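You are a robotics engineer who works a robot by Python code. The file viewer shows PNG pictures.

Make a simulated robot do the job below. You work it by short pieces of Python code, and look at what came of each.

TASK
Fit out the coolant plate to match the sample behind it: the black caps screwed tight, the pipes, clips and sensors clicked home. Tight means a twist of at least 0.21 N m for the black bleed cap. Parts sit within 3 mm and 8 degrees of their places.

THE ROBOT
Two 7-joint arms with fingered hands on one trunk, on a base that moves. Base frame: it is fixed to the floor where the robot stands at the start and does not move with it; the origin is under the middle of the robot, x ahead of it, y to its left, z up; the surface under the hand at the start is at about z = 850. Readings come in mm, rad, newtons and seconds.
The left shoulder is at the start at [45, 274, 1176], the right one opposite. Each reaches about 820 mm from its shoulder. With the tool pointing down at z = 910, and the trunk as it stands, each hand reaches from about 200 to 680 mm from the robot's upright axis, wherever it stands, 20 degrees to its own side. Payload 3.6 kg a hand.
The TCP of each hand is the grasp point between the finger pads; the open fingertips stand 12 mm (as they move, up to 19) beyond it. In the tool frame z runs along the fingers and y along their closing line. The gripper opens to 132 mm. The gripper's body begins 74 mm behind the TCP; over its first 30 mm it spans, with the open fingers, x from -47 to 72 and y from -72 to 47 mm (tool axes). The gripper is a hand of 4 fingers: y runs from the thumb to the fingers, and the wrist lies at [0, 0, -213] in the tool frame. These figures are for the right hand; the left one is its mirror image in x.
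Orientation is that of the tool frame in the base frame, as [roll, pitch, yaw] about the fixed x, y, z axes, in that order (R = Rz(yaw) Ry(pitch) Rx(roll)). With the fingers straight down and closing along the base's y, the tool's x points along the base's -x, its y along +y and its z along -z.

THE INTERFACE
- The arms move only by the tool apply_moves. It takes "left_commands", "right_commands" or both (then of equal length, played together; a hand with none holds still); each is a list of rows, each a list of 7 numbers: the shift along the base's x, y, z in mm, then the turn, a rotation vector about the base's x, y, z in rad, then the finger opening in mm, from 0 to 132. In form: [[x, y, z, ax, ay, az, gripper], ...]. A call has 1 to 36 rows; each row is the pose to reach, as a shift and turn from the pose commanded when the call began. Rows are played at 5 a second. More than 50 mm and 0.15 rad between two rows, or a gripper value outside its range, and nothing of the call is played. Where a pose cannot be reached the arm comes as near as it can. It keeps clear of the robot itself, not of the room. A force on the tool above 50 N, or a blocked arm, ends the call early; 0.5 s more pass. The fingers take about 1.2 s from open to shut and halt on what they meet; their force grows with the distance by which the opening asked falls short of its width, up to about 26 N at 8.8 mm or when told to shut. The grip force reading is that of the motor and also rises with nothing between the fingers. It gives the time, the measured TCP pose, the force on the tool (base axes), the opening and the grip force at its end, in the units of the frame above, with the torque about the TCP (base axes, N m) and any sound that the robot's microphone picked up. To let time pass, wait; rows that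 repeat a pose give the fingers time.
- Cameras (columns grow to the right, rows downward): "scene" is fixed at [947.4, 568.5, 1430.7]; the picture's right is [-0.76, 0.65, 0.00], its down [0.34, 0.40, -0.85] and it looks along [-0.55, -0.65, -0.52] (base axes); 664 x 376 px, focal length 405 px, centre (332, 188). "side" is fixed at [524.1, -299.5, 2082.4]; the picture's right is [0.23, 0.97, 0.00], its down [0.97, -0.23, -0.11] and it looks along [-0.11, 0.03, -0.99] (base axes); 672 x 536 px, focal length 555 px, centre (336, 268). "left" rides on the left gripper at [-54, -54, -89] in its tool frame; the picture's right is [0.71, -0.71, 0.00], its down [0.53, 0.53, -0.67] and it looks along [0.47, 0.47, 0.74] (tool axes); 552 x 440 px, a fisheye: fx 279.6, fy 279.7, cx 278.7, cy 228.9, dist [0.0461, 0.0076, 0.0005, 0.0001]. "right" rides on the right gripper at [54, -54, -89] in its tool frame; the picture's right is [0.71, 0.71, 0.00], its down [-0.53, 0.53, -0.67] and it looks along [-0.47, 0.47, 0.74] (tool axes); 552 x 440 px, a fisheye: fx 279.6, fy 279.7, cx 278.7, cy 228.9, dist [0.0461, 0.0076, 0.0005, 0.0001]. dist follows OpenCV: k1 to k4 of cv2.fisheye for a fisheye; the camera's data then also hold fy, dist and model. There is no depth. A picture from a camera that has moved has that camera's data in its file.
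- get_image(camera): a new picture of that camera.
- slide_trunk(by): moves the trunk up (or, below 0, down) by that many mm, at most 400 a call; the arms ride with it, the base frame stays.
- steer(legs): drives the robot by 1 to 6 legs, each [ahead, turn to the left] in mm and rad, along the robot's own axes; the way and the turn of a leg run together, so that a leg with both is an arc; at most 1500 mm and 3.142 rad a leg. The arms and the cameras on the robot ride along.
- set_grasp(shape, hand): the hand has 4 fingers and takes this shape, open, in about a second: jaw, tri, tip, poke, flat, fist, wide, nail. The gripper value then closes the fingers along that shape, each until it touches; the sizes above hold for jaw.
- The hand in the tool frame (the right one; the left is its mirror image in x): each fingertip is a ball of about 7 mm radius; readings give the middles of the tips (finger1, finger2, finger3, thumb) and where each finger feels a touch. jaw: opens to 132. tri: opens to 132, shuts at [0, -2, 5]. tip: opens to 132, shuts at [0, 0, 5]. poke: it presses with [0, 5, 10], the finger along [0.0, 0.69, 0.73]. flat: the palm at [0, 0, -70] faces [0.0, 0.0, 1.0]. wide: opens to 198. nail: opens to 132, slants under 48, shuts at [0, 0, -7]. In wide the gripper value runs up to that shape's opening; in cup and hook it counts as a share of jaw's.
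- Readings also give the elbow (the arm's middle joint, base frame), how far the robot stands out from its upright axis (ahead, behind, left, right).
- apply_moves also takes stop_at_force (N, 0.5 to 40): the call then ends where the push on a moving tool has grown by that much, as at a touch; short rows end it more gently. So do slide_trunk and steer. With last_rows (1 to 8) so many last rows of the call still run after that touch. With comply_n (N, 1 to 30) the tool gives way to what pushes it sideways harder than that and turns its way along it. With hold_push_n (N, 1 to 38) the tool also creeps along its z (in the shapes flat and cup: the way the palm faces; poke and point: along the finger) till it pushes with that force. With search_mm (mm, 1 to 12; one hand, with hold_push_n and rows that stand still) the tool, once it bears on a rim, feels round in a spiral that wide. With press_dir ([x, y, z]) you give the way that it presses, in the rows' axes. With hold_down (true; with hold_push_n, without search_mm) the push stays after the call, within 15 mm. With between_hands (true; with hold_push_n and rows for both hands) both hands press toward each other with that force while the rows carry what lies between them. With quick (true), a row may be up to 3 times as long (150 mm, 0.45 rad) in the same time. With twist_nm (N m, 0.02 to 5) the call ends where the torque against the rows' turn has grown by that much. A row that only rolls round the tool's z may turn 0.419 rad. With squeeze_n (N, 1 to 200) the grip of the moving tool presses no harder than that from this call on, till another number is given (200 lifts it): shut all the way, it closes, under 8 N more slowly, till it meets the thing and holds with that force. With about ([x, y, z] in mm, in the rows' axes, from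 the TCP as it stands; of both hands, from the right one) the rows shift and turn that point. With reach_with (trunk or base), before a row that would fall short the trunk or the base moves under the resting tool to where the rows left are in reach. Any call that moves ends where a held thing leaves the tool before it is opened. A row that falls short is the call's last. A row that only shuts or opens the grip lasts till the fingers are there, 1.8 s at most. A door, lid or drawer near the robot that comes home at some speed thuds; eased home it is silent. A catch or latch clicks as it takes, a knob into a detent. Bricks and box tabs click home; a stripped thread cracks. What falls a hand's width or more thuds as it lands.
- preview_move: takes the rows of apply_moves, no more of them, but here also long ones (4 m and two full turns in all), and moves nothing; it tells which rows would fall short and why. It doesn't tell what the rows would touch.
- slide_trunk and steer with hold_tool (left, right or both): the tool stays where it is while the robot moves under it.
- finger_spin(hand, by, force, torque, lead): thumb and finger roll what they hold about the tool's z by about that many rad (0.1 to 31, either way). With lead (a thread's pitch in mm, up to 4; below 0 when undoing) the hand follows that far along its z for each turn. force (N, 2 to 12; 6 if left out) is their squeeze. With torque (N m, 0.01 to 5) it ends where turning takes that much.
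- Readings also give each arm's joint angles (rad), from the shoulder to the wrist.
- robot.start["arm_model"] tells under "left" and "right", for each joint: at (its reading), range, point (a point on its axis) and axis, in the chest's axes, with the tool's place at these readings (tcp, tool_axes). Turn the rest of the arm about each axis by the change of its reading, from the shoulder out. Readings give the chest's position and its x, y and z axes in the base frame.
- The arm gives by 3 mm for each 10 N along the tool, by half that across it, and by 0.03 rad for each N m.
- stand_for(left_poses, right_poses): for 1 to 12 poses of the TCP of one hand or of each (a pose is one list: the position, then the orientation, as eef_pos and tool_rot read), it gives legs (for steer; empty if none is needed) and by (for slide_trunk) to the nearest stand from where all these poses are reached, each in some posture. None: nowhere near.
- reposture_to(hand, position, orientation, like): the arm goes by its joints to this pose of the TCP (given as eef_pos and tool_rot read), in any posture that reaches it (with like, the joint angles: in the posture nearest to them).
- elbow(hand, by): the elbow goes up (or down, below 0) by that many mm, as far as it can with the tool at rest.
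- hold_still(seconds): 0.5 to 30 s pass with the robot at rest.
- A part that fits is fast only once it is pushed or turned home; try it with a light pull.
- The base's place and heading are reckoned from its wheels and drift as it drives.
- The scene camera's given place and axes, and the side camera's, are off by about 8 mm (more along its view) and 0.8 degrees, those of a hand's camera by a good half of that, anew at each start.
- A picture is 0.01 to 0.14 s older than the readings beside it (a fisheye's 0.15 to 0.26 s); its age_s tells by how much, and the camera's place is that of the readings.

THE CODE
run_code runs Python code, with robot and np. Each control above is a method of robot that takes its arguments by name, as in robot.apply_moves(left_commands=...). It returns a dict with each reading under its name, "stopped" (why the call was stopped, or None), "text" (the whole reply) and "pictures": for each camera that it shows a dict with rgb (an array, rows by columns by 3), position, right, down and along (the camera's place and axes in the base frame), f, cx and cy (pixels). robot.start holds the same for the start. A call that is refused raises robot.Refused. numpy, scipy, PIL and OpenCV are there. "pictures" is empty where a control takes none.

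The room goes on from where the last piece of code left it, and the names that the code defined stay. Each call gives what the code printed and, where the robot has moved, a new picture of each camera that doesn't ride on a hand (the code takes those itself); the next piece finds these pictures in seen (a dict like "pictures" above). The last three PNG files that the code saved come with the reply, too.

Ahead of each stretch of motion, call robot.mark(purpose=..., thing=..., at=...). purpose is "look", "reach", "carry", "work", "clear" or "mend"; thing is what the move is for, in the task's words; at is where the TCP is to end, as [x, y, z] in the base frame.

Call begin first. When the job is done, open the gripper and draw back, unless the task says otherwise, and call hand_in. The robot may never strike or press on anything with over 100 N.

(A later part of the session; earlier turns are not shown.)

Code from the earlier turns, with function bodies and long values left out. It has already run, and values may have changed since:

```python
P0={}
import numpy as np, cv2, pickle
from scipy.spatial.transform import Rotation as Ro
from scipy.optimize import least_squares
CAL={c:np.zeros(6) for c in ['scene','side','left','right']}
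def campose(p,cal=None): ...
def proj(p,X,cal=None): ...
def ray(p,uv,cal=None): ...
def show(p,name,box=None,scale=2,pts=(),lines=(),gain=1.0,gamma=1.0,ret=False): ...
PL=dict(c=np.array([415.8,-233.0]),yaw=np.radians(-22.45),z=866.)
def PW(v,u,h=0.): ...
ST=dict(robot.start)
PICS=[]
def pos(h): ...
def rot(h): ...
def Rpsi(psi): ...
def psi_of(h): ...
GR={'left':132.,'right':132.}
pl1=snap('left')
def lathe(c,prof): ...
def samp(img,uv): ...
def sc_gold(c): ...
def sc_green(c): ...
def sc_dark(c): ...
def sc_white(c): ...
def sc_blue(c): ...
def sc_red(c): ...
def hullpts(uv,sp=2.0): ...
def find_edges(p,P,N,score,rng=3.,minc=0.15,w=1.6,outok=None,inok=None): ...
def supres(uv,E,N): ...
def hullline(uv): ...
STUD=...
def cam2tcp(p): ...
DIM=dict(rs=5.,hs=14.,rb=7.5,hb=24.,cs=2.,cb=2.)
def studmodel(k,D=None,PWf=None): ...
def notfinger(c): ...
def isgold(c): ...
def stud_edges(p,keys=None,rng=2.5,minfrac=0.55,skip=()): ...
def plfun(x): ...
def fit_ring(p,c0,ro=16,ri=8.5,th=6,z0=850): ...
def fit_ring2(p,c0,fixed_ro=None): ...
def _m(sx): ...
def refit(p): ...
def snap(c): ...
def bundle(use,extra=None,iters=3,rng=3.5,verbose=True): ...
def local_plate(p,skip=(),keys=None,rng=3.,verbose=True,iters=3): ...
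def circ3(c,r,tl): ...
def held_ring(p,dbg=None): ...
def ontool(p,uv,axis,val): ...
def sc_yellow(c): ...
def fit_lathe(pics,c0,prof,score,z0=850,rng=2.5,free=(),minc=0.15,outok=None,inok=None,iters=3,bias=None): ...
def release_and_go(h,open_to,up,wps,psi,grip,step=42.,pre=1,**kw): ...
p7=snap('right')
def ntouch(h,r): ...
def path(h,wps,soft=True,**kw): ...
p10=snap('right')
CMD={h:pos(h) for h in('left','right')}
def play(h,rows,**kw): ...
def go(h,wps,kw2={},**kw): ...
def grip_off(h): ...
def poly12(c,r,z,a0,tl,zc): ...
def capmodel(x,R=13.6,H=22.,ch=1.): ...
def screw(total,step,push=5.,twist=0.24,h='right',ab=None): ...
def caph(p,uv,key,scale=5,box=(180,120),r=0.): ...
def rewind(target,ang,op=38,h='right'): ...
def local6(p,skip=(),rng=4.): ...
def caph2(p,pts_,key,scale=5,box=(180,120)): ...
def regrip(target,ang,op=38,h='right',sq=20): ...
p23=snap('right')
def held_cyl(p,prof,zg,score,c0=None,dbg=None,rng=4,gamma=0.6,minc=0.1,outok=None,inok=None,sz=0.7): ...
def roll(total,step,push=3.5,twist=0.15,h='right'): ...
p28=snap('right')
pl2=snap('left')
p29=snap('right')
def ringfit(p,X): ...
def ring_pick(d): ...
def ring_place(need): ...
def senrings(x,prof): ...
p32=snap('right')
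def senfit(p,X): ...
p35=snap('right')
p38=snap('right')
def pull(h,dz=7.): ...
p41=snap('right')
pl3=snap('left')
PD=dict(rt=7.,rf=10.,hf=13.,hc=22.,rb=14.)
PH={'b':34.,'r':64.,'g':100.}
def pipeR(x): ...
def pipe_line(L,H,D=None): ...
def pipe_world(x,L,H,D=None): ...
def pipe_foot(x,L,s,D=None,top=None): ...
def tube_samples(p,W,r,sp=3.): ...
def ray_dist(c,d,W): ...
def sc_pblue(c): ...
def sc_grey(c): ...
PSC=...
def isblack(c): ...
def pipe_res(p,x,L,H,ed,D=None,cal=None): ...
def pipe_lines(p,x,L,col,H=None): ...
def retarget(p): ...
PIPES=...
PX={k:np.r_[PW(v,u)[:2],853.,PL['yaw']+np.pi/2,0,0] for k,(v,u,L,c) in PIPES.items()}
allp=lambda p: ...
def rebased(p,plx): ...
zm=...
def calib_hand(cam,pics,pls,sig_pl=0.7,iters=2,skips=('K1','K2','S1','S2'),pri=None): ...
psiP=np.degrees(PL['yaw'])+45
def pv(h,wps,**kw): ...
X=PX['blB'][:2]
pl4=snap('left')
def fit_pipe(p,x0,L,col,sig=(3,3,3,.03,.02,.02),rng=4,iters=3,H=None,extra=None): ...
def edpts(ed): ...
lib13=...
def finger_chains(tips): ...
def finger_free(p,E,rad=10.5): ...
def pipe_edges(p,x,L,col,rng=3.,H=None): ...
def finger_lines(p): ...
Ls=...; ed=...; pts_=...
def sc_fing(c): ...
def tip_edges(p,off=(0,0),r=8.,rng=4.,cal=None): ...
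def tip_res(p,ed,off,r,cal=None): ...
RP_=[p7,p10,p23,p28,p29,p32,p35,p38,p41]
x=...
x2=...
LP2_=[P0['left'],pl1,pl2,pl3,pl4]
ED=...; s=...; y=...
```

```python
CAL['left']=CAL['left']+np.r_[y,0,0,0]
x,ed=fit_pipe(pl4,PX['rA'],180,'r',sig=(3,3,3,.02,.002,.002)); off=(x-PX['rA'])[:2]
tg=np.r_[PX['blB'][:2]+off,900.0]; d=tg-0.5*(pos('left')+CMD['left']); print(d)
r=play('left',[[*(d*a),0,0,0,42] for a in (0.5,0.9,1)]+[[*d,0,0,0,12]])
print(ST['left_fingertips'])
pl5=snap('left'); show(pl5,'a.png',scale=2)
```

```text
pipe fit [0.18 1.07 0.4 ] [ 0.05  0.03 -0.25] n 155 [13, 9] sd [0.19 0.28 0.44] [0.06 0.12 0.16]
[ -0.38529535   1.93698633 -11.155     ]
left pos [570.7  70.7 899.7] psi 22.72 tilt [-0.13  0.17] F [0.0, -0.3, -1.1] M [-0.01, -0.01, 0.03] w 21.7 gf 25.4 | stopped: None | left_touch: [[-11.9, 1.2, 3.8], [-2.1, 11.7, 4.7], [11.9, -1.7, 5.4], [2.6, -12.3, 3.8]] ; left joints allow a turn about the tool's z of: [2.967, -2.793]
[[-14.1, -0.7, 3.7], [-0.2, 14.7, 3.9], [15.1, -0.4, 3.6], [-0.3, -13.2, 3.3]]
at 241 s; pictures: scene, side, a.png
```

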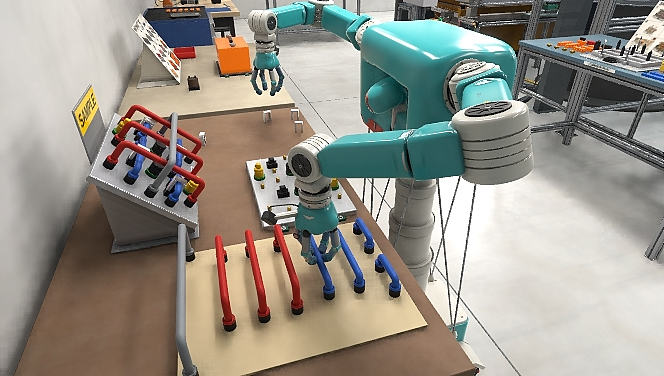

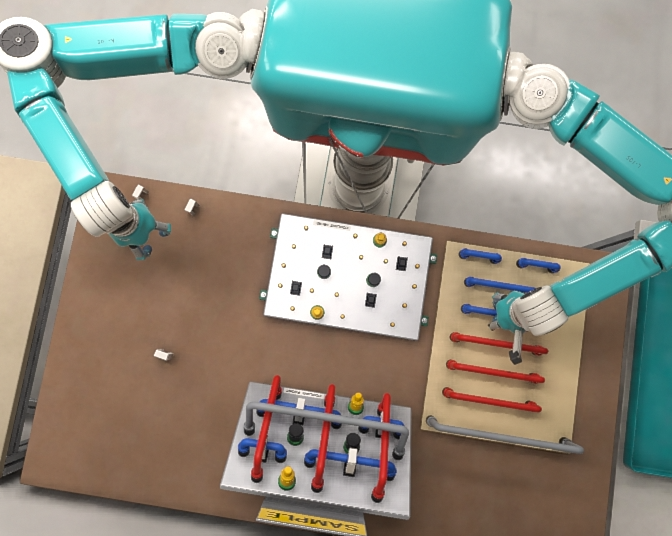

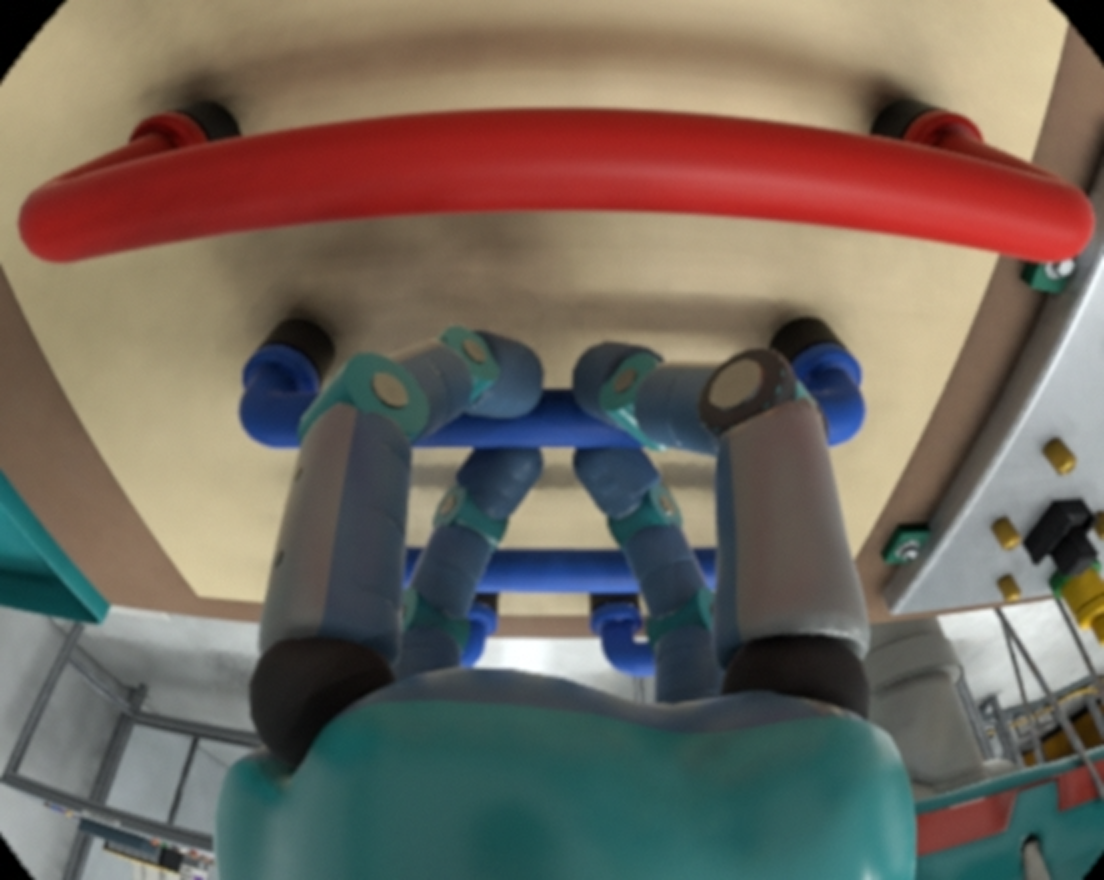

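```python
x5,ed=fit_pipe(pl5,PX['blB'],150,'b',sig=(3,3,3,.02,.01,.01))
show(pl5,'a.png',box=(100,130,450,250),scale=3,lines=pipe_lines(pl5,x5,150,'b'),pts=edpts(ed))
def in_tool(p,x): return p['T'].T@(x[:3]-p['tcp']),p['T'].T@pipeR(x)
def from_tool(p,g):
    return np.r_[p['tcp']+p['T']@g[0],Ro.from_matrix(p['T']@g[1]).as_euler('ZYX')]
G=in_tool(pl5,x5); print(G[0])
def carry_pipe(G,v,u,along_u,L,col,zc,turn=(0.15,0.85),psi=None,thing='',gap=6.,via=[]):
    c=PW(v,u); ya=PL['yaw']+(np.pi/2 if along_u else 0)
    cur=Ro.from_matrix(rot('left')@G[1]).as_euler('ZYX')[0]
    if psi is None: psi=psi_of('left')
    want=psi_of('left')+np.degrees(ya-cur); want+=180*np.round((psi-want)/180)
    o=Rpsi(want)@G[0]; tg=c+[0,0,13+gap]-o
    robot.mark(purpose='carry',thing=thing,at=list(c-o))
    p=pos('left')
    return go('left',[[p[0],p[1],zc]]+via+[[tg[0],tg[1],zc],tg],psi=want,turn=turn,step=45)
r=carry_pipe(G,45,55,True,150,'b',965,thing='first long blue pipe')
pl6=snap('left')
def judge(p,G,v,u,along_u,L,col,skip,dbg='b.png',sig=(1.5,1.5,1.,.02,.015,.03)):
    xp=local_plate(p,skip=('K1','K2','S1','S2')+tuple(skip),rng=5)
    x,ed=fit_pipe(p,from_tool(p,G),L,col,sig=sig); f=plfun(xp); out=[]
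    dv=np.array([0,1.]) if along_u else np.array([1.,0])
    ends=[x[:3]+pipeR(x)@[s*L/2,0,0] for s in (1,-1)]
    tg=[f(*(np.array([v,u])+s*L/2*dv)) for s in (1,-1)]
    if np.linalg.norm(ends[0]-tg[0])>L/2: tg=tg[::-1]
    e=[t-q for t,q in zip(tg,ends)]; a=ends[0]-ends[1]; b=tg[0]-tg[1]
    rv=np.cross(a,b)/L/L
    print('feet need',np.round(e,2).tolist(),'turn deg',np.degrees(rv).round(2),'roll',np.degrees(x[5]).round(2))
    show(p,dbg,scale=2,lines=pipe_lines(p,x,L,col)+[(hullline(proj(p,studmodel(k,DIM,f))),(0,255,0)) for k in STUD if k[0] not in 'KS'],pts=[])
    return x,0.5*(e[0]+e[1]),rv,xp
x6,need,rv,xp=judge(pl6,G,45,55,True,150,'b',('bl2a','bl2b'))
```

```text
pipe fit [1.3  3.65 1.15] [ 0.02 -0.23  1.28] n 21 [20, 39] sd [0.18 0.27 0.23] [0.27 0.5  0.46]
[-1.75216777  0.75106786 41.28906023]
left pos [ 474.  -200.2  926. ] psi 22.78 tilt [-0.03 -0.36] F [-0.4, 0.5, 0.4] M [0.03, 0.0, -0.04] w 21.7 gf 26.2 | stopped: None | left_touch: [[-12.3, 2.7, 4.4], [-2.0, 11.2, 3.8], [12.3, -1.8, 4.0], [1.7, -10.8, 4.0]] ; left joints allow a turn about the tool's z of: [3.665, -2.269]
studs ['bl1a', 'bs2a', 'bs2b', 'ga', 'r1f', 'r1n', 'r2f', 'r3f'] shift [-0.03  0.95  0.13] yaw 0.04 rms 0.32
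pipe fit [-0.11 -0.14 -0.67] [-0.22 -0.24  0.09] n 15 [34, 32] sd [0.18 0.34 0.25] [0.31 0.61 0.46]
feet need [[1.4, 0.77, -17.86], [1.71, 0.65, -17.82]] turn deg [-0.01  0.01  0.13] roll 1.07
at 244 s; pictures: scene, side, a.png, b.png
```

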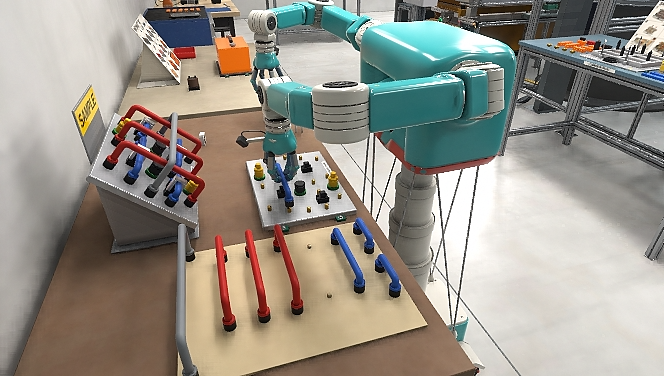

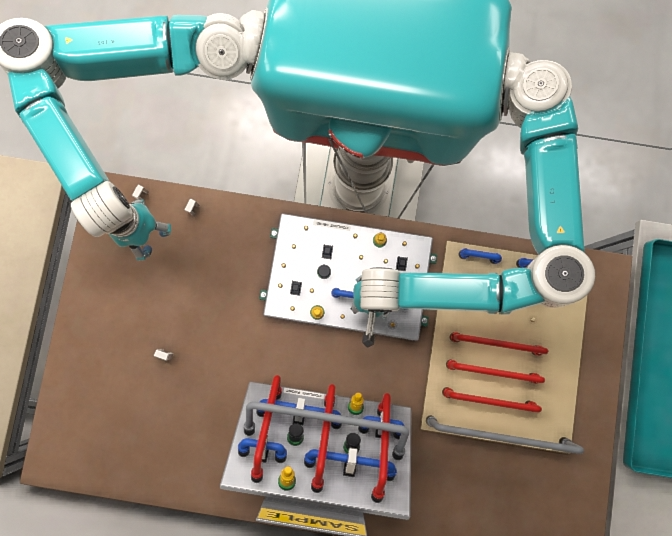

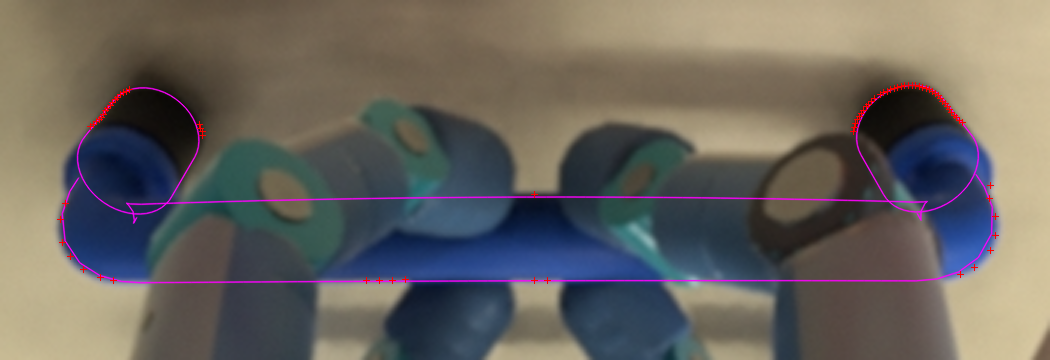

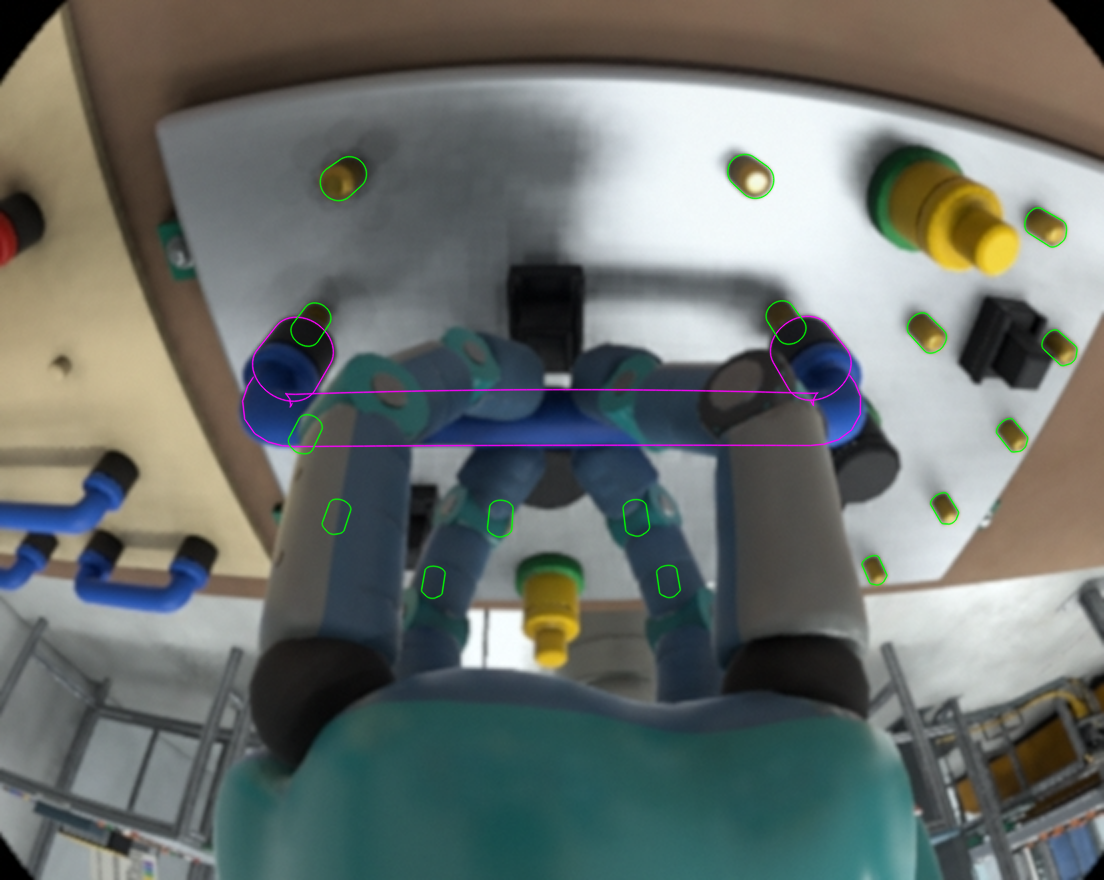

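```python
def seat_pipe(need,rv=np.zeros(3),thing='',first=11.,over=7.,fmax=32):
    h='left'; g=GR[h]; z_home=pos(h)[2]+need[2]
    robot.mark(purpose='work',thing=thing,at=[*(pos(h)[:2]+need[:2]),z_home])
    gap=-need[2]-13
    zs=[1.5,min(gap-1,4.)]+list(np.linspace(gap+1.,gap+6.5,3))
    r=play(h,[[need[0],need[1],-z,*rv,g] for z in zs],stop_at_force=7,check=False)
    if r['stopped']: return r
    dz=CMD[h][2]-(z_home-over)
    r=play(h,[[0,0,-z,0,0,0,g] for z in np.linspace(0,dz,8)[1:]],stop_at_force=fmax,check=False)
    print('home expected',round(z_home,1),'now',pos(h)[2]); return r
r=seat_pipe(np.array([1.8,0.6,-17.6]),thing='first long blue pipe')
print(ST['left_fingertips'])
pl7=snap('left'); show(pl7,'a.png',scale=2)
```

```text
left pos [ 477.9 -199.5  915.4] psi 22.78 tilt [-0.03 -0.36] F [0.3, 0.3, 0.1] M [-0.01, 0.01, 0.03] w 22.2 gf 25.8 | stopped: None | left_touch: [[-12.1, 2.4, 3.8], [-2.7, 11.6, 4.4], [12.3, -0.9, 5.5], [1.8, -11.2, 3.9]] ; left joints allow a turn about the tool's z of: [3.665, -2.269]
left pos [ 477.2 -199.4  908.5] psi 22.84 tilt [-0.1  -0.51] F [-3.4, 5.0, 15.3] M [-0.01, 0.02, 0.04] w 22.5 gf 25.7 | stopped: None | left_touch: [[-10.5, 2.2, 3.7], [-2.4, 12.4, 4.6], [11.9, -2.4, 3.9], [2.0, -10.8, 4.1]] ; left joints allow a turn about the tool's z of: [3.665, -2.269] ; heard: snap
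home expected 908.4 now 908.5
[[-13.7, 0.1, 2.7], [-0.3, 14.3, 2.5], [14.0, -0.3, 3.3], [0.0, -13.2, 2.8]]
at 247 s; pictures: scene, side, a.png
```

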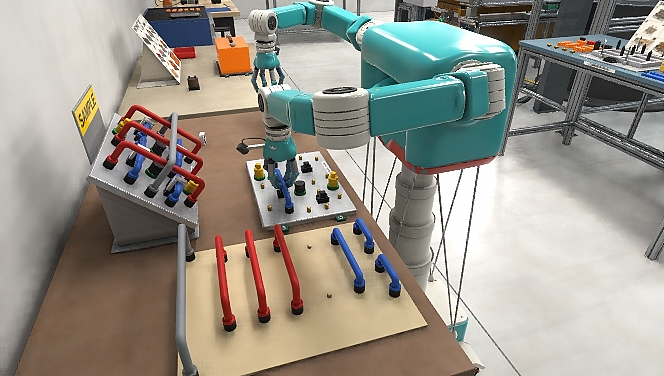

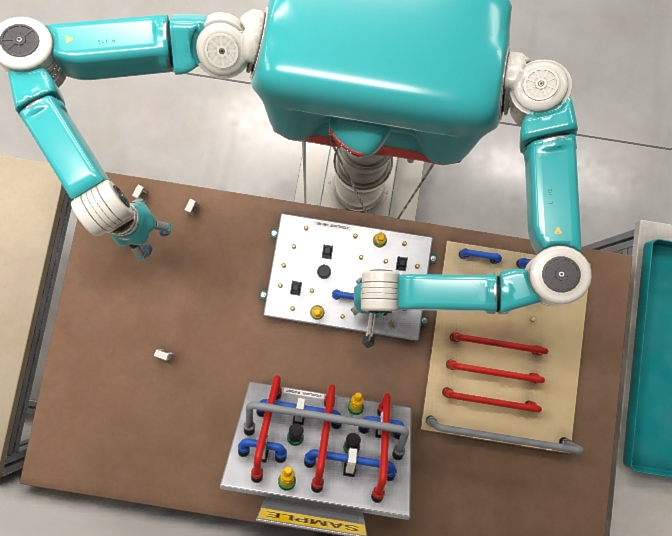

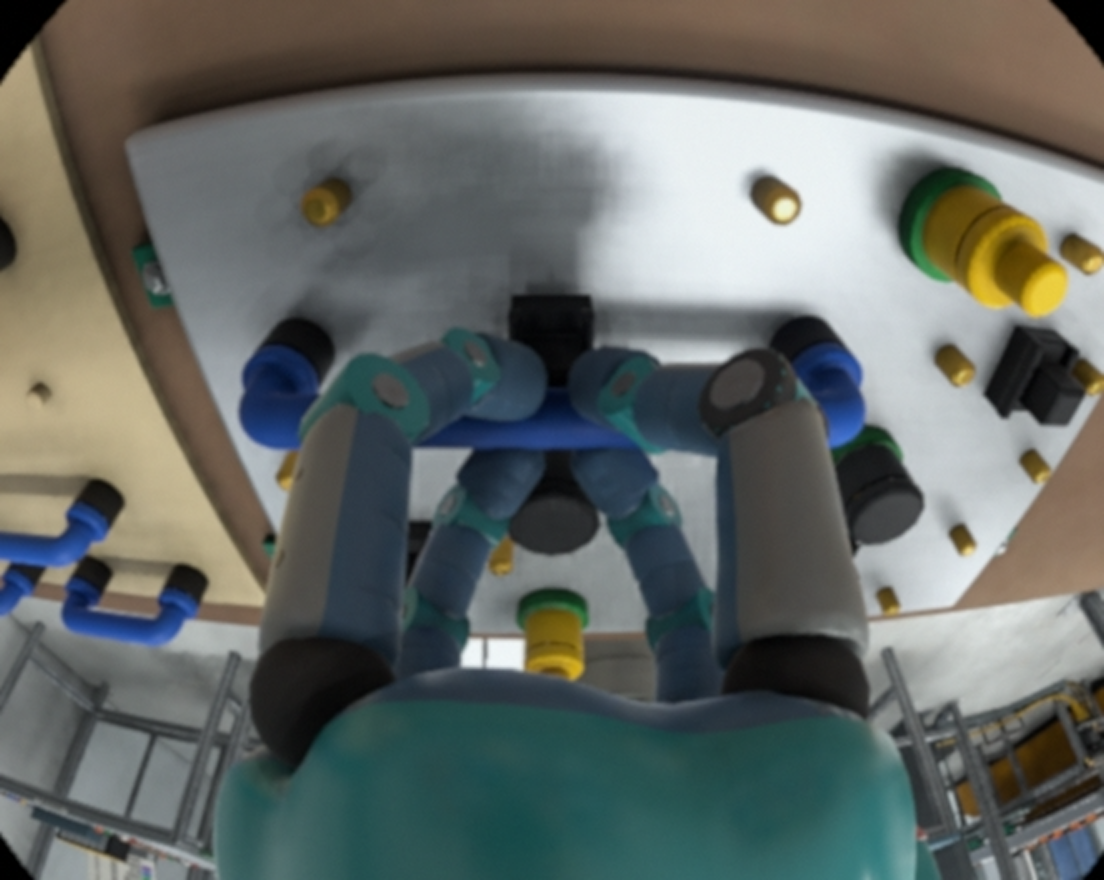

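```python
x7,need7,rv7,xp7=judge(pl7,in_tool(pl6,x6),45,55,True,150,'b',('bl2a','bl2b'))
F,rise=pull('left',10.)
pl8=snap('left'); _=judge(pl8,in_tool(pl7,x7),45,55,True,150,'b',('bl2a','bl2b'))
```

```text
studs ['bl1a', 'bs1a', 'bs2b', 'ga', 'r1n', 'r2f', 'r3f'] shift [1.22 0.88 0.69] yaw 0.02 rms 0.49
pipe fit [ 0.27 -0.17  0.51] [ 0.04 -0.41 -0.47] n 15 [34, 38] sd [0.19 0.32 0.24] [0.29 0.58 0.47]
feet need [[-0.61, 0.1, -0.62], [-0.6, 0.1, 0.07]] turn deg [-0.24  0.1   0.  ] roll 0.6
left pos [ 476.5 -198.9  908.5] psi 22.67 tilt [-0.18 -0.17] F [-1.8, 3.6, -4.6] M [-0.01, 0.0, 0.04] w 22.4 gf 25.9 | stopped: None | left_touch: [[-11.4, 2.6, 6.1], [-1.6, 11.6, 5.6], [11.5, -2.7, 5.3], [2.1, -11.6, 4.0]] ; left joints allow a turn about the tool's z of: [3.665, -2.269]
pull -4.6 rose 0.0
studs ['bl1a', 'bs1a', 'bs2b', 'ga', 'r1n', 'r2f', 'r3f'] shift [ 0.54  1.62 -0.16] yaw -0.12 rms 0.43
pipe fit [ 0.12 -0.38 -0.68] [-0.11 -0.11 -0.29] n 15 [35, 37] sd [0.21 0.29 0.23] [0.3  0.58 0.47]
feet need [[-0.76, 0.41, -1.31], [-0.4, 0.25, 0.42]] turn deg [-0.61  0.25  0.15] roll 0.51
at 248 s; pictures: scene, side, b.png
```

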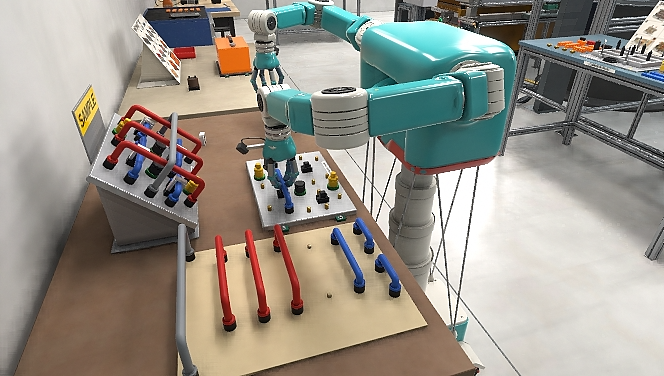

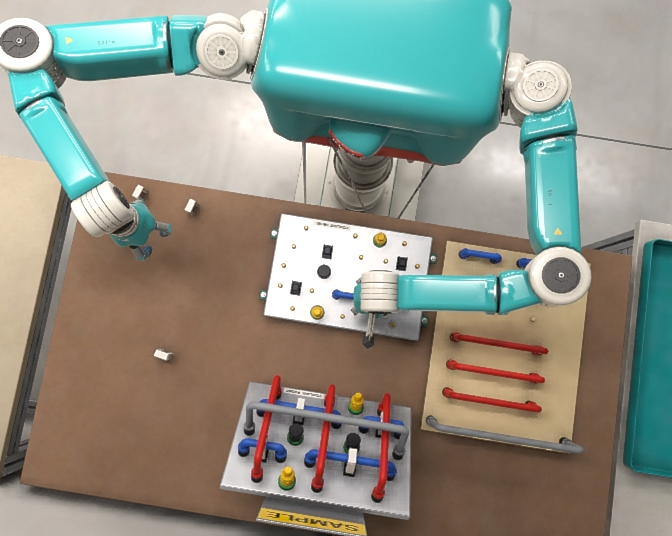

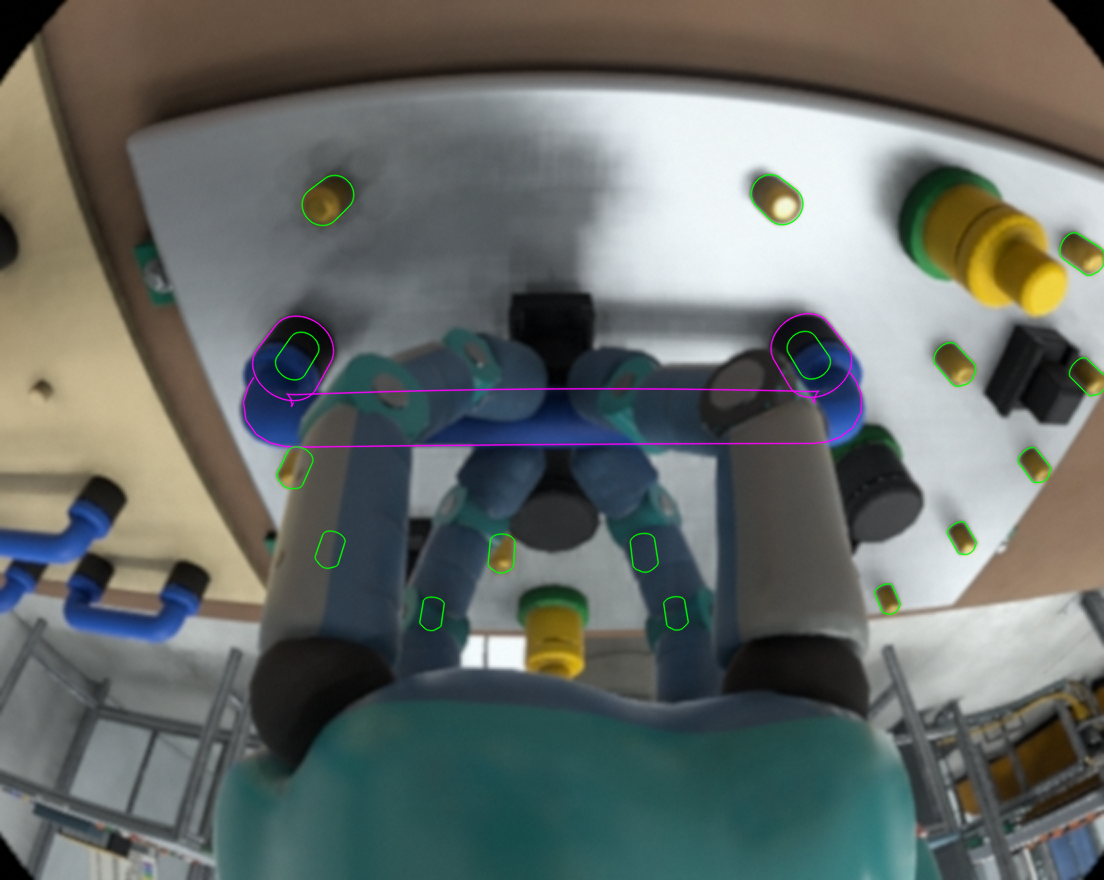

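```python
LOFF=np.array([0.7,1.8])
def reach_pipe(k,thing,prev,zc,psi,open_=42):
    robot.mark(purpose='clear',thing=prev,at=list(np.r_[pos('left')[:2],zc]))
    play('left',[[0,0,0,0,0,0,40]],check=False)
    X=PX[k][:2]+LOFF; z=zm+PH[PIPES[k][3]]+5.8
    robot.mark(purpose='reach',thing=thing,at=[*X,z]); p=pos('left')
    go('left',[[p[0],p[1],zc],[*X,zc],[*X,z+3]],psi=psi,grip=open_,turn=(0.15,0.8),gspan=(0.2,0.5),step=45)
    q=snap('left'); x,ed=fit_pipe(q,PX[k]+np.r_[LOFF,0,0,0,0],PIPES[k][2],PIPES[k][3],sig=(1.5,1.5,0.5,.01,.002,.002))
    d=np.r_[x[:2],z]-pos('left'); d[2]=z-0.5*(pos('left')[2]+CMD['left'][2]); print('to grasp',d.round(2)); return q,d
def grip_pipe(k,d):
    g=GR['left']; L,col=PIPES[k][2:]
    r=play('left',[[*d,0,0,0,g],[*d,0,0,0,12]],check=False); print(ST['left_fingertips'])
    assert 17<ST['left_width']<28 and all(isinstance(t,list) for t in r['left_touch'])
    q=snap('left'); x,ed=fit_pipe(q,PX[k]+np.r_[LOFF,0,0,0,0],L,col,sig=(3,3,1.,.02,.005,.005))
    show(q,'a.png',box=(20,110,532,280),scale=2,lines=pipe_lines(q,x,L,col),pts=edpts(ed))
    G=in_tool(q,x); print('in tool',G[0].round(2)); return q,G
q,d=reach_pipe('blA','second long blue pipe','first long blue pipe',955,psiP)
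assert np.linalg.norm(d[:2])<4
q,G=grip_pipe('blA',d)
r=carry_pipe(G,-45,-55,True,150,'b',972,thing='second long blue pipe')
pl9=snap('left')
x9,need,rv,xp=judge(pl9,G,-45,-55,True,150,'b',('bl2a','bl2b','bl1a','bl1b'))
```

```text
left pos [ 474.7 -199.1  908.1] psi 22.67 tilt [-0.3  -0.16] F [0.6, 0.0, 0.8] M [0.02, 0.02, 0.01] w 41.2 gf 0.2 | stopped: None | left joints allow a turn about the tool's z of: [3.665, -2.269]
left pos [516.   92.4 902.7] psi 22.72 tilt [0.12 0.15] F [-0.2, -0.4, -0.2] M [0.01, -0.01, -0.03] w 43.0 gf 0.0 | stopped: None | left joints allow a turn about the tool's z of: [3.142, -2.793]
pipe fit [ 0.31  0.74 -1.57] [-0.14  0.    0.06] n 56 [28, 28] sd [0.16 0.21 0.25] [0.1  0.11 0.13]
to grasp [ 0.37  1.43 -2.88]
left pos [515.8  92.9 900.5] psi 22.72 tilt [0.17 0.04] F [0.2, -0.8, 0.7] M [0.02, 0.03, -0.02] w 22.9 gf 25.9 | stopped: None | left_touch: [[-10.6, 2.2, 3.6], [-1.7, 12.2, 3.8], [12.0, -2.2, 5.5], [2.0, -11.1, 4.2]] ; left joints allow a turn about the tool's z of: [3.142, -2.793]
[[-14.6, 0.0, 2.7], [-0.7, 15.6, 3.1], [14.6, 0.1, 3.2], [0.0, -13.5, 2.5]]
pipe fit [-0.72  0.78  1.52] [0.21 0.04 3.26] n 20 [15, 38] sd [0.15 0.21 0.25] [0.17 0.28 0.44]
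in tool [ 0.18  1.1  41.71]
left pos [ 354.6 -268.8  926.8] psi 22.21 tilt [ 0.27 -0.05] F [0.2, -0.7, 0.0] M [0.0, 0.02, -0.02] w 23.2 gf 25.7 | stopped: None | left_touch: [[-11.0, 2.2, 5.0], [-2.5, 11.7, 4.9], [11.8, -3.3, 5.2], [2.7, -10.3, 4.1]] ; left joints allow a turn about the tool's z of: [3.84, -2.094]
studs ['bs1a', 'bs1b', 'bs2a', 'ga', 'r3n'] shift [ 1.07  0.35 -0.18] yaw 0.02 rms 0.25
pipe fit [ 0.61 -0.52  0.15] [-0.12 -0.03 -0.53] n 19 [33, 30] sd [0.19 0.3  0.26] [0.28 0.55 0.5 ]
feet need [[-2.34, 1.86, -19.28], [-1.71, 1.6, -19.42]] turn deg [ 0.05 -0.02  0.26] roll 2.61
at 257 s; pictures: scene, side, a.png, b.png
```

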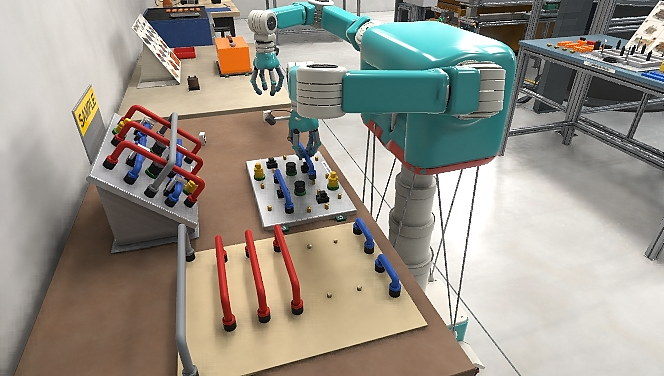

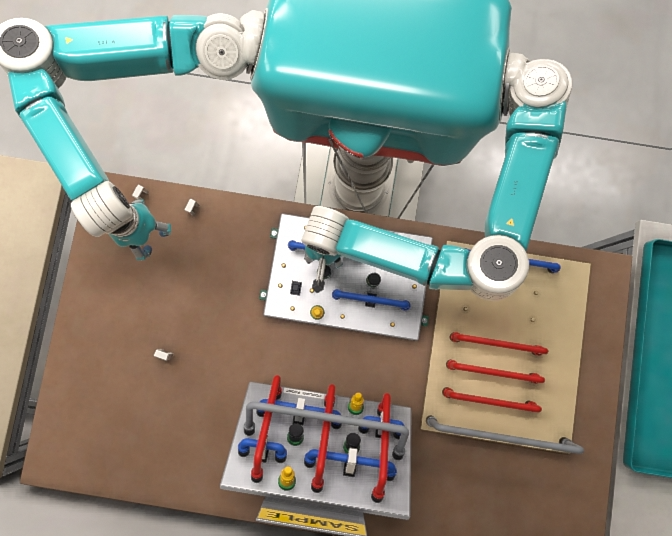

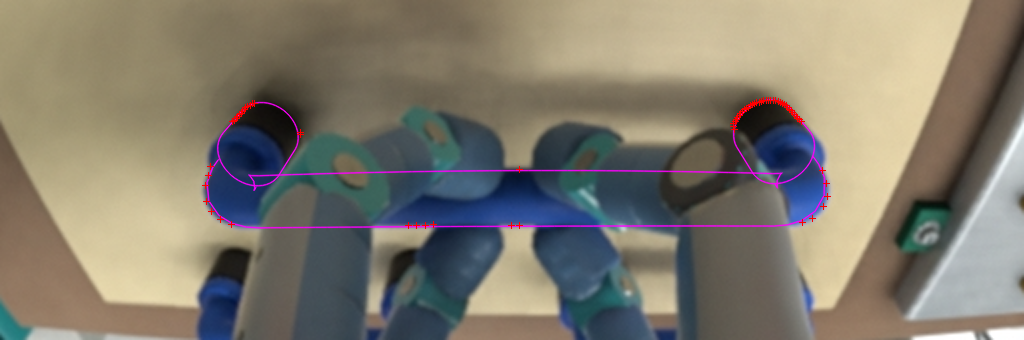

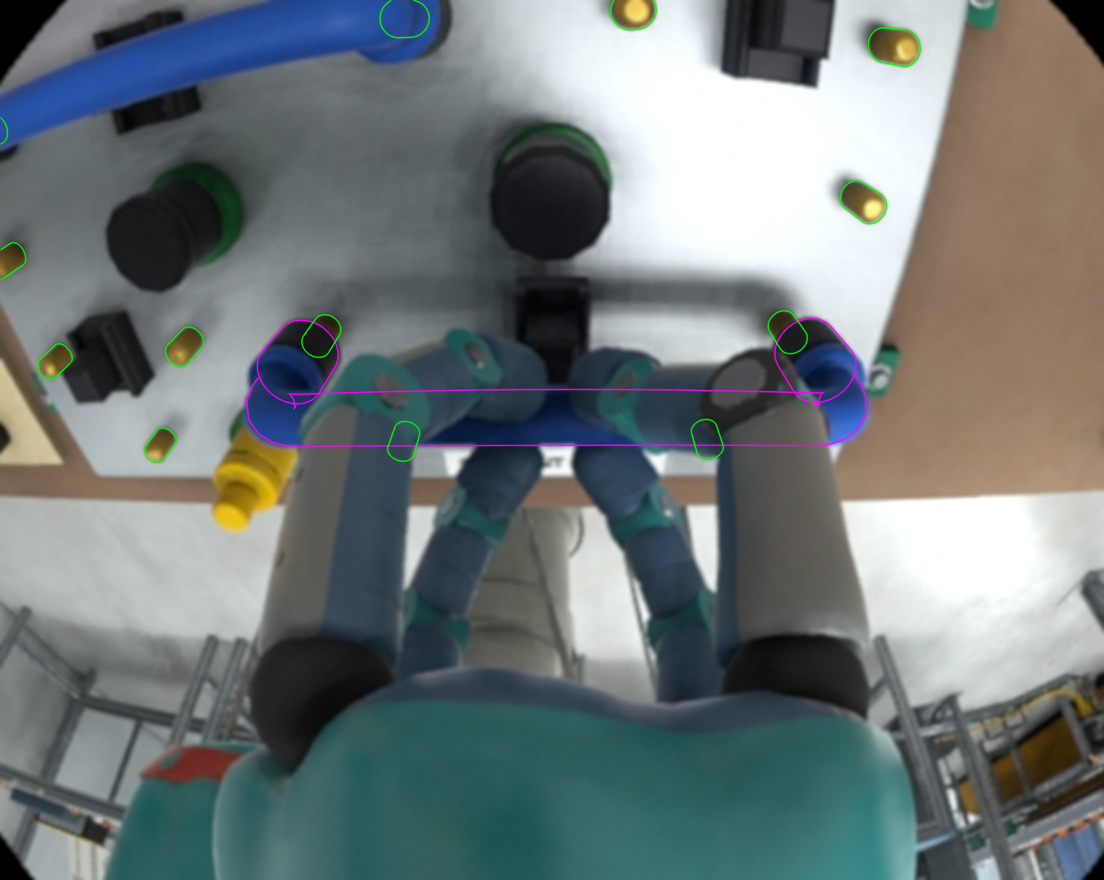

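```python
def corrected(x,need,rv,bias_v=-0.6,roll0=0.55,H=41.7):
    camdir=(campose(PICS[-1])[0]-pos('left'))[:2]; camdir/=np.linalg.norm(camdir)
    n=need.copy(); n[:2]-=bias_v*camdir
    ax=pipeR(x)[:,0]; s=np.sign(np.cross(ax,[0,0,1.])[:2]@camdir)
    w=rv-ax*(x[5]-s*np.radians(roll0))
    n-=np.cross(w,x[:3]-pos('left')); print('shift',n.round(2),'turn',np.degrees(w).round(2)); return n,w
n,w=corrected(x9,need,rv)
r=seat_pipe(n,w,thing='second long blue pipe')
pl10=snap('left'); x10,need,rv,xp=judge(pl10,in_tool(pl9,x9),-45,-55,True,150,'b',('bl2a','bl2b','bl1a','bl1b'))
if 'snap' in str(r.get('heard')):
    F,rise=pull('left',10.)
```

```text
shift [ -2.86   2.03 -19.35] turn [-0.74 -1.92  0.26]
left pos [ 349.3 -266.8  915.1] psi 22.25 tilt [ 1.88 -0.81] F [1.6, 0.7, -0.4] M [0.05, -0.05, 0.01] w 23.3 gf 26.0 | stopped: None | left_touch: [[-10.8, 2.5, 5.2], [-3.6, 12.4, 4.8], [12.0, -3.2, 6.0], [2.5, -11.3, 3.7]] ; left joints allow a turn about the tool's z of: [4.014, -1.92]
left pos [ 351.1 -266.9  907.4] psi 22.36 tilt [ 1.94 -1.1 ] F [3.6, 2.9, 15.6] M [0.0, -0.01, 0.0] w 23.6 gf 25.5 | stopped: None | left_touch: [[-10.9, 2.2, 3.9], [-2.5, 12.0, 3.9], [12.6, -1.7, 4.9], [2.9, -11.6, 3.1]] ; left joints allow a turn about the tool's z of: [4.014, -1.92] ; heard: snap
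home expected 907.4 now 907.4
studs ['bs1a', 'bs2a', 'ga', 'r3n'] shift [ 0.25  0.3  -0.96] yaw 0.08 rms 0.25
pipe fit [0.36 0.28 0.34] [ 0.25 -0.2  -0.33] n 20 [29, 34] sd [0.18 0.3  0.25] [0.26 0.55 0.43]
feet need [[-0.8, 0.17, -0.85], [-0.97, 0.24, -1.33]] turn deg [ 0.17 -0.07 -0.07] roll 0.33
left pos [ 351.  -266.9  907.7] psi 22.35 tilt [ 2.27 -0.84] F [3.4, -0.7, -5.0] M [-0.1, -0.01, 0.08] w 23.2 gf 26.4 | stopped: None | left_touch: [[-10.3, 2.4, 6.9], [-2.7, 12.1, 6.0], [12.3, -3.0, 5.7], [1.8, -11.2, 4.0]] ; left joints allow a turn about the tool's z of: [4.014, -1.92]
pull -5.0 rose 0.3
at 261 s; pictures: scene, side, b.png
```

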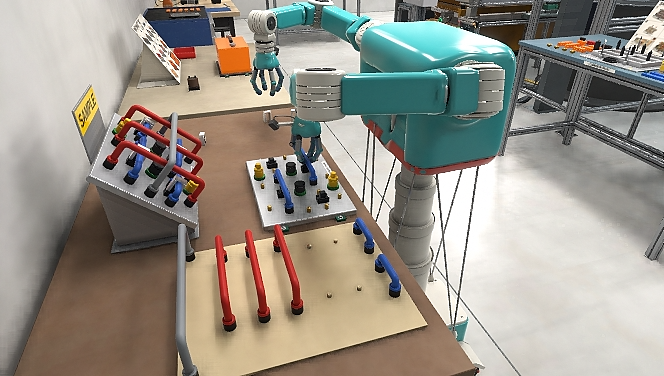

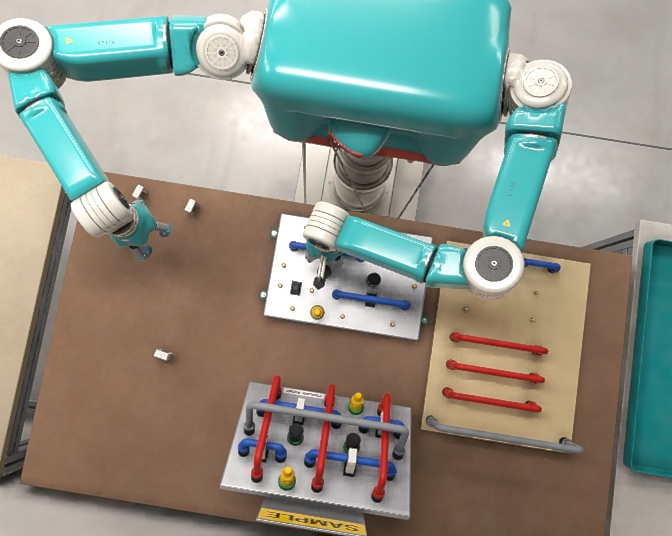

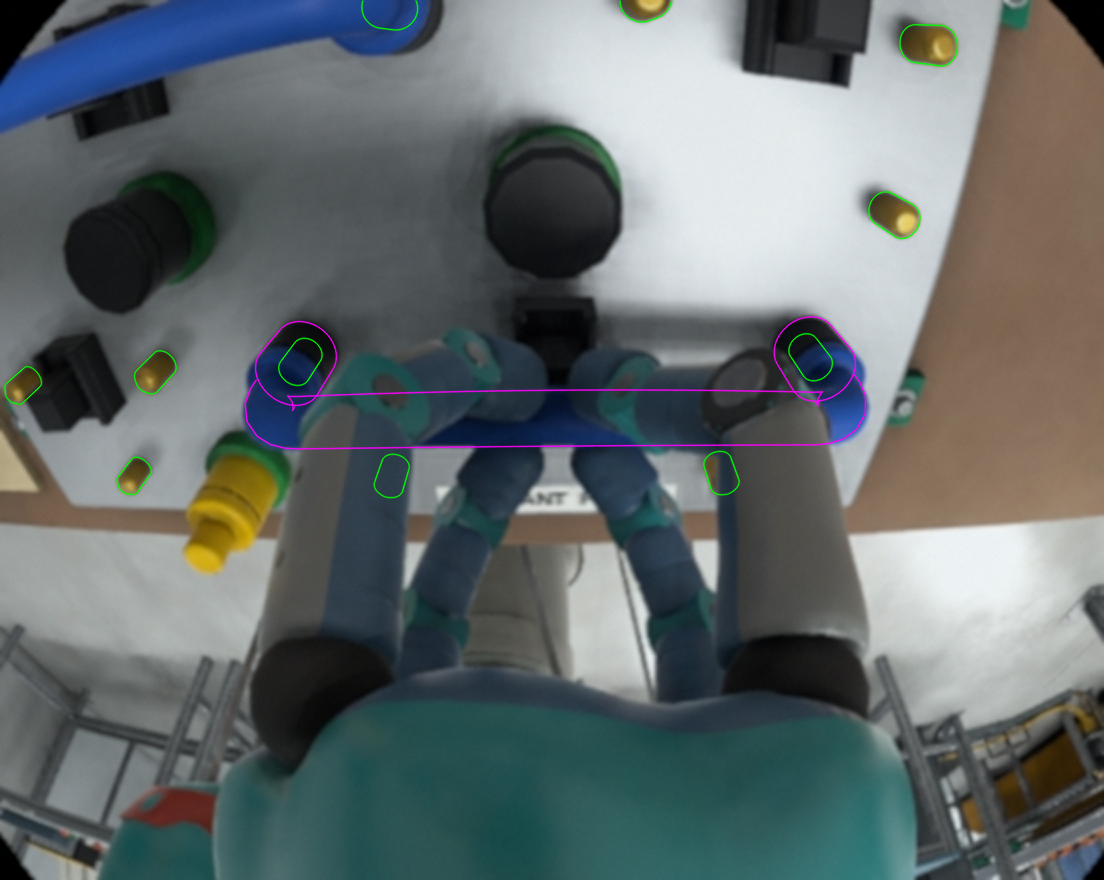

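```python
LOFF=np.array([1.0,2.3])
q,d=reach_pipe('bsA','first short blue pipe','second long blue pipe',958,psiP)
show(q,'c.png',scale=2)
assert np.linalg.norm(d[:2])<4
q,G=grip_pipe('bsA',d)
r=carry_pipe(G,45,-110,True,70,'b',975,thing='first short blue pipe')
pl11=snap('left')
DONE=('bl2a','bl2b','bl1a','bl1b')
x11,need,rv,xp=judge(pl11,G,45,-110,True,70,'b',DONE+('bs2a','bs2b'))
```

```text
left pos [ 350.3 -266.7  908.5] psi 22.24 tilt [ 2.18 -0.63] F [0.0, 1.0, 0.5] M [-0.01, -0.03, -0.02] w 41.3 gf 0.1 | stopped: None | left joints allow a turn about the tool's z of: [4.014, -1.92]
left pos [437.4  61.9 903.2] psi 22.90 tilt [-0.28 -0.22] F [0.2, -0.4, -0.1] M [0.01, 0.0, -0.02] w 42.4 gf 0.0 | stopped: None | left joints allow a turn about the tool's z of: [3.491, -2.443]
pipe fit [ 3.77 -0.94  3.18] [-1.22 -0.03 -0.11] n 48 [7, 16] sd [0.37 0.33 0.5 ] [0.22 0.12 0.17]
to grasp [ 4.4  -1.65 -3.21]
Traceback (most recent call last):
  File "code83", line 5, in <module>
    assert np.linalg.norm(d[:2])<4
           ^^^^^^^^^^^^^^^^^^^^^^^
AssertionError
at 267 s; pictures: scene, side, c.png
```

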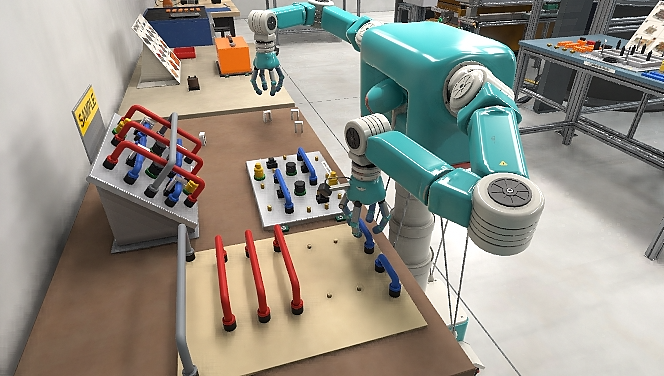

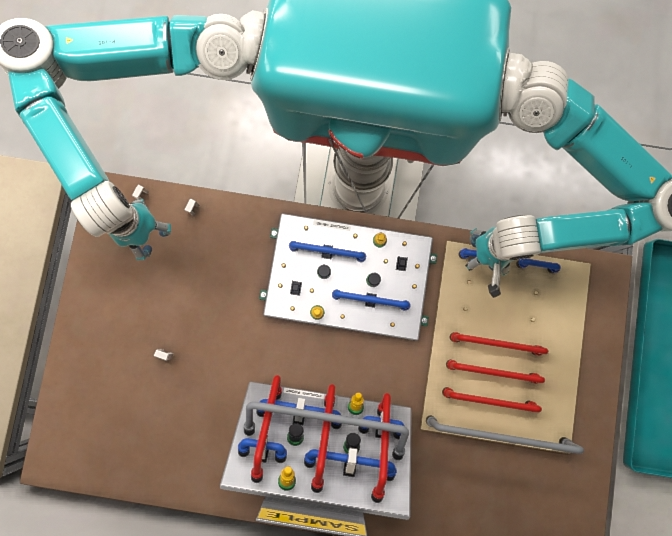

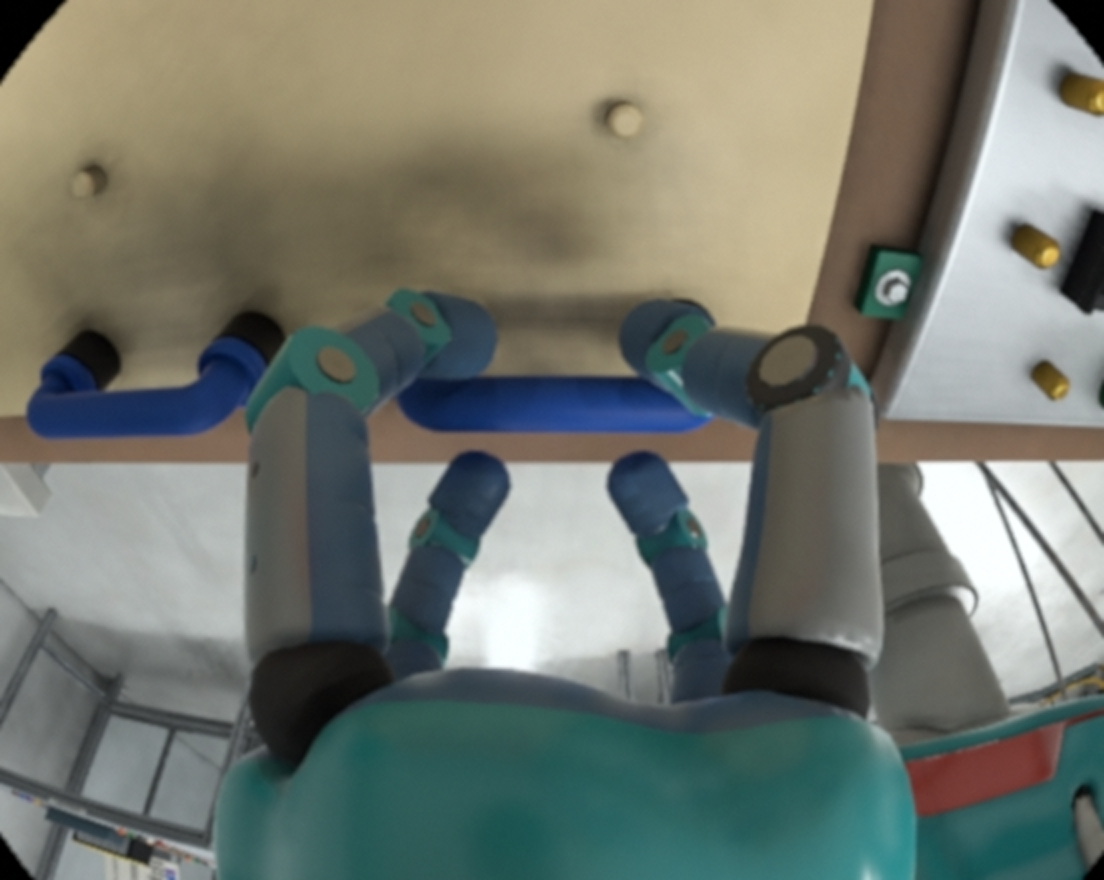

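```python
xq=local_plate(q,skip=('K1','K2','S1','S2')+('bl2a','bl2b','bl1a','bl1b'),rng=5)
x,ed=fit_pipe(q,PX['bsB'],70,'b',sig=(3,3,3,.005,.002,.002))
dz=x[2]-zm
xb=PX['bsA']+np.r_[LOFF,dz,0,0,0]
E=pipe_edges(q,xb,70,'b',rng=4)[0]; ed0=(E,[(np.zeros((0,2)),)*2]*2)
s=least_squares(lambda d:np.r_[pipe_res(q,xb+np.r_[d,0,0,0,0],70,PH['b'],ed0),d/3],np.zeros(2),loss='soft_l1'); print(s.x, (xb[:2]+s.x-pos('left')[:2]),CMD['left'])
show(q,'a.png',box=(0,110,552,280),scale=2,lines=pipe_lines(q,x,70,'b')+pipe_lines(q,xb+np.r_[s.x,0,0,0,0],70,'b'),pts=list(E))
```

```text
studs ['bs1b', 'r3n'] shift [-0.41 -0.21 -0.68] yaw -0.04 rms 0.31
pipe fit [ 1.02  1.03 -1.  ] [0.02 0.   0.01] n 62 [47, 27] sd [0.13 0.45 0.42] [0.15 0.11 0.11]
[ 0.45786617 -0.02339357] [ 1.09508585 -0.72775443] [437.84605378  61.4069474  902.97790371]
at 267 s; pictures: a.png
```

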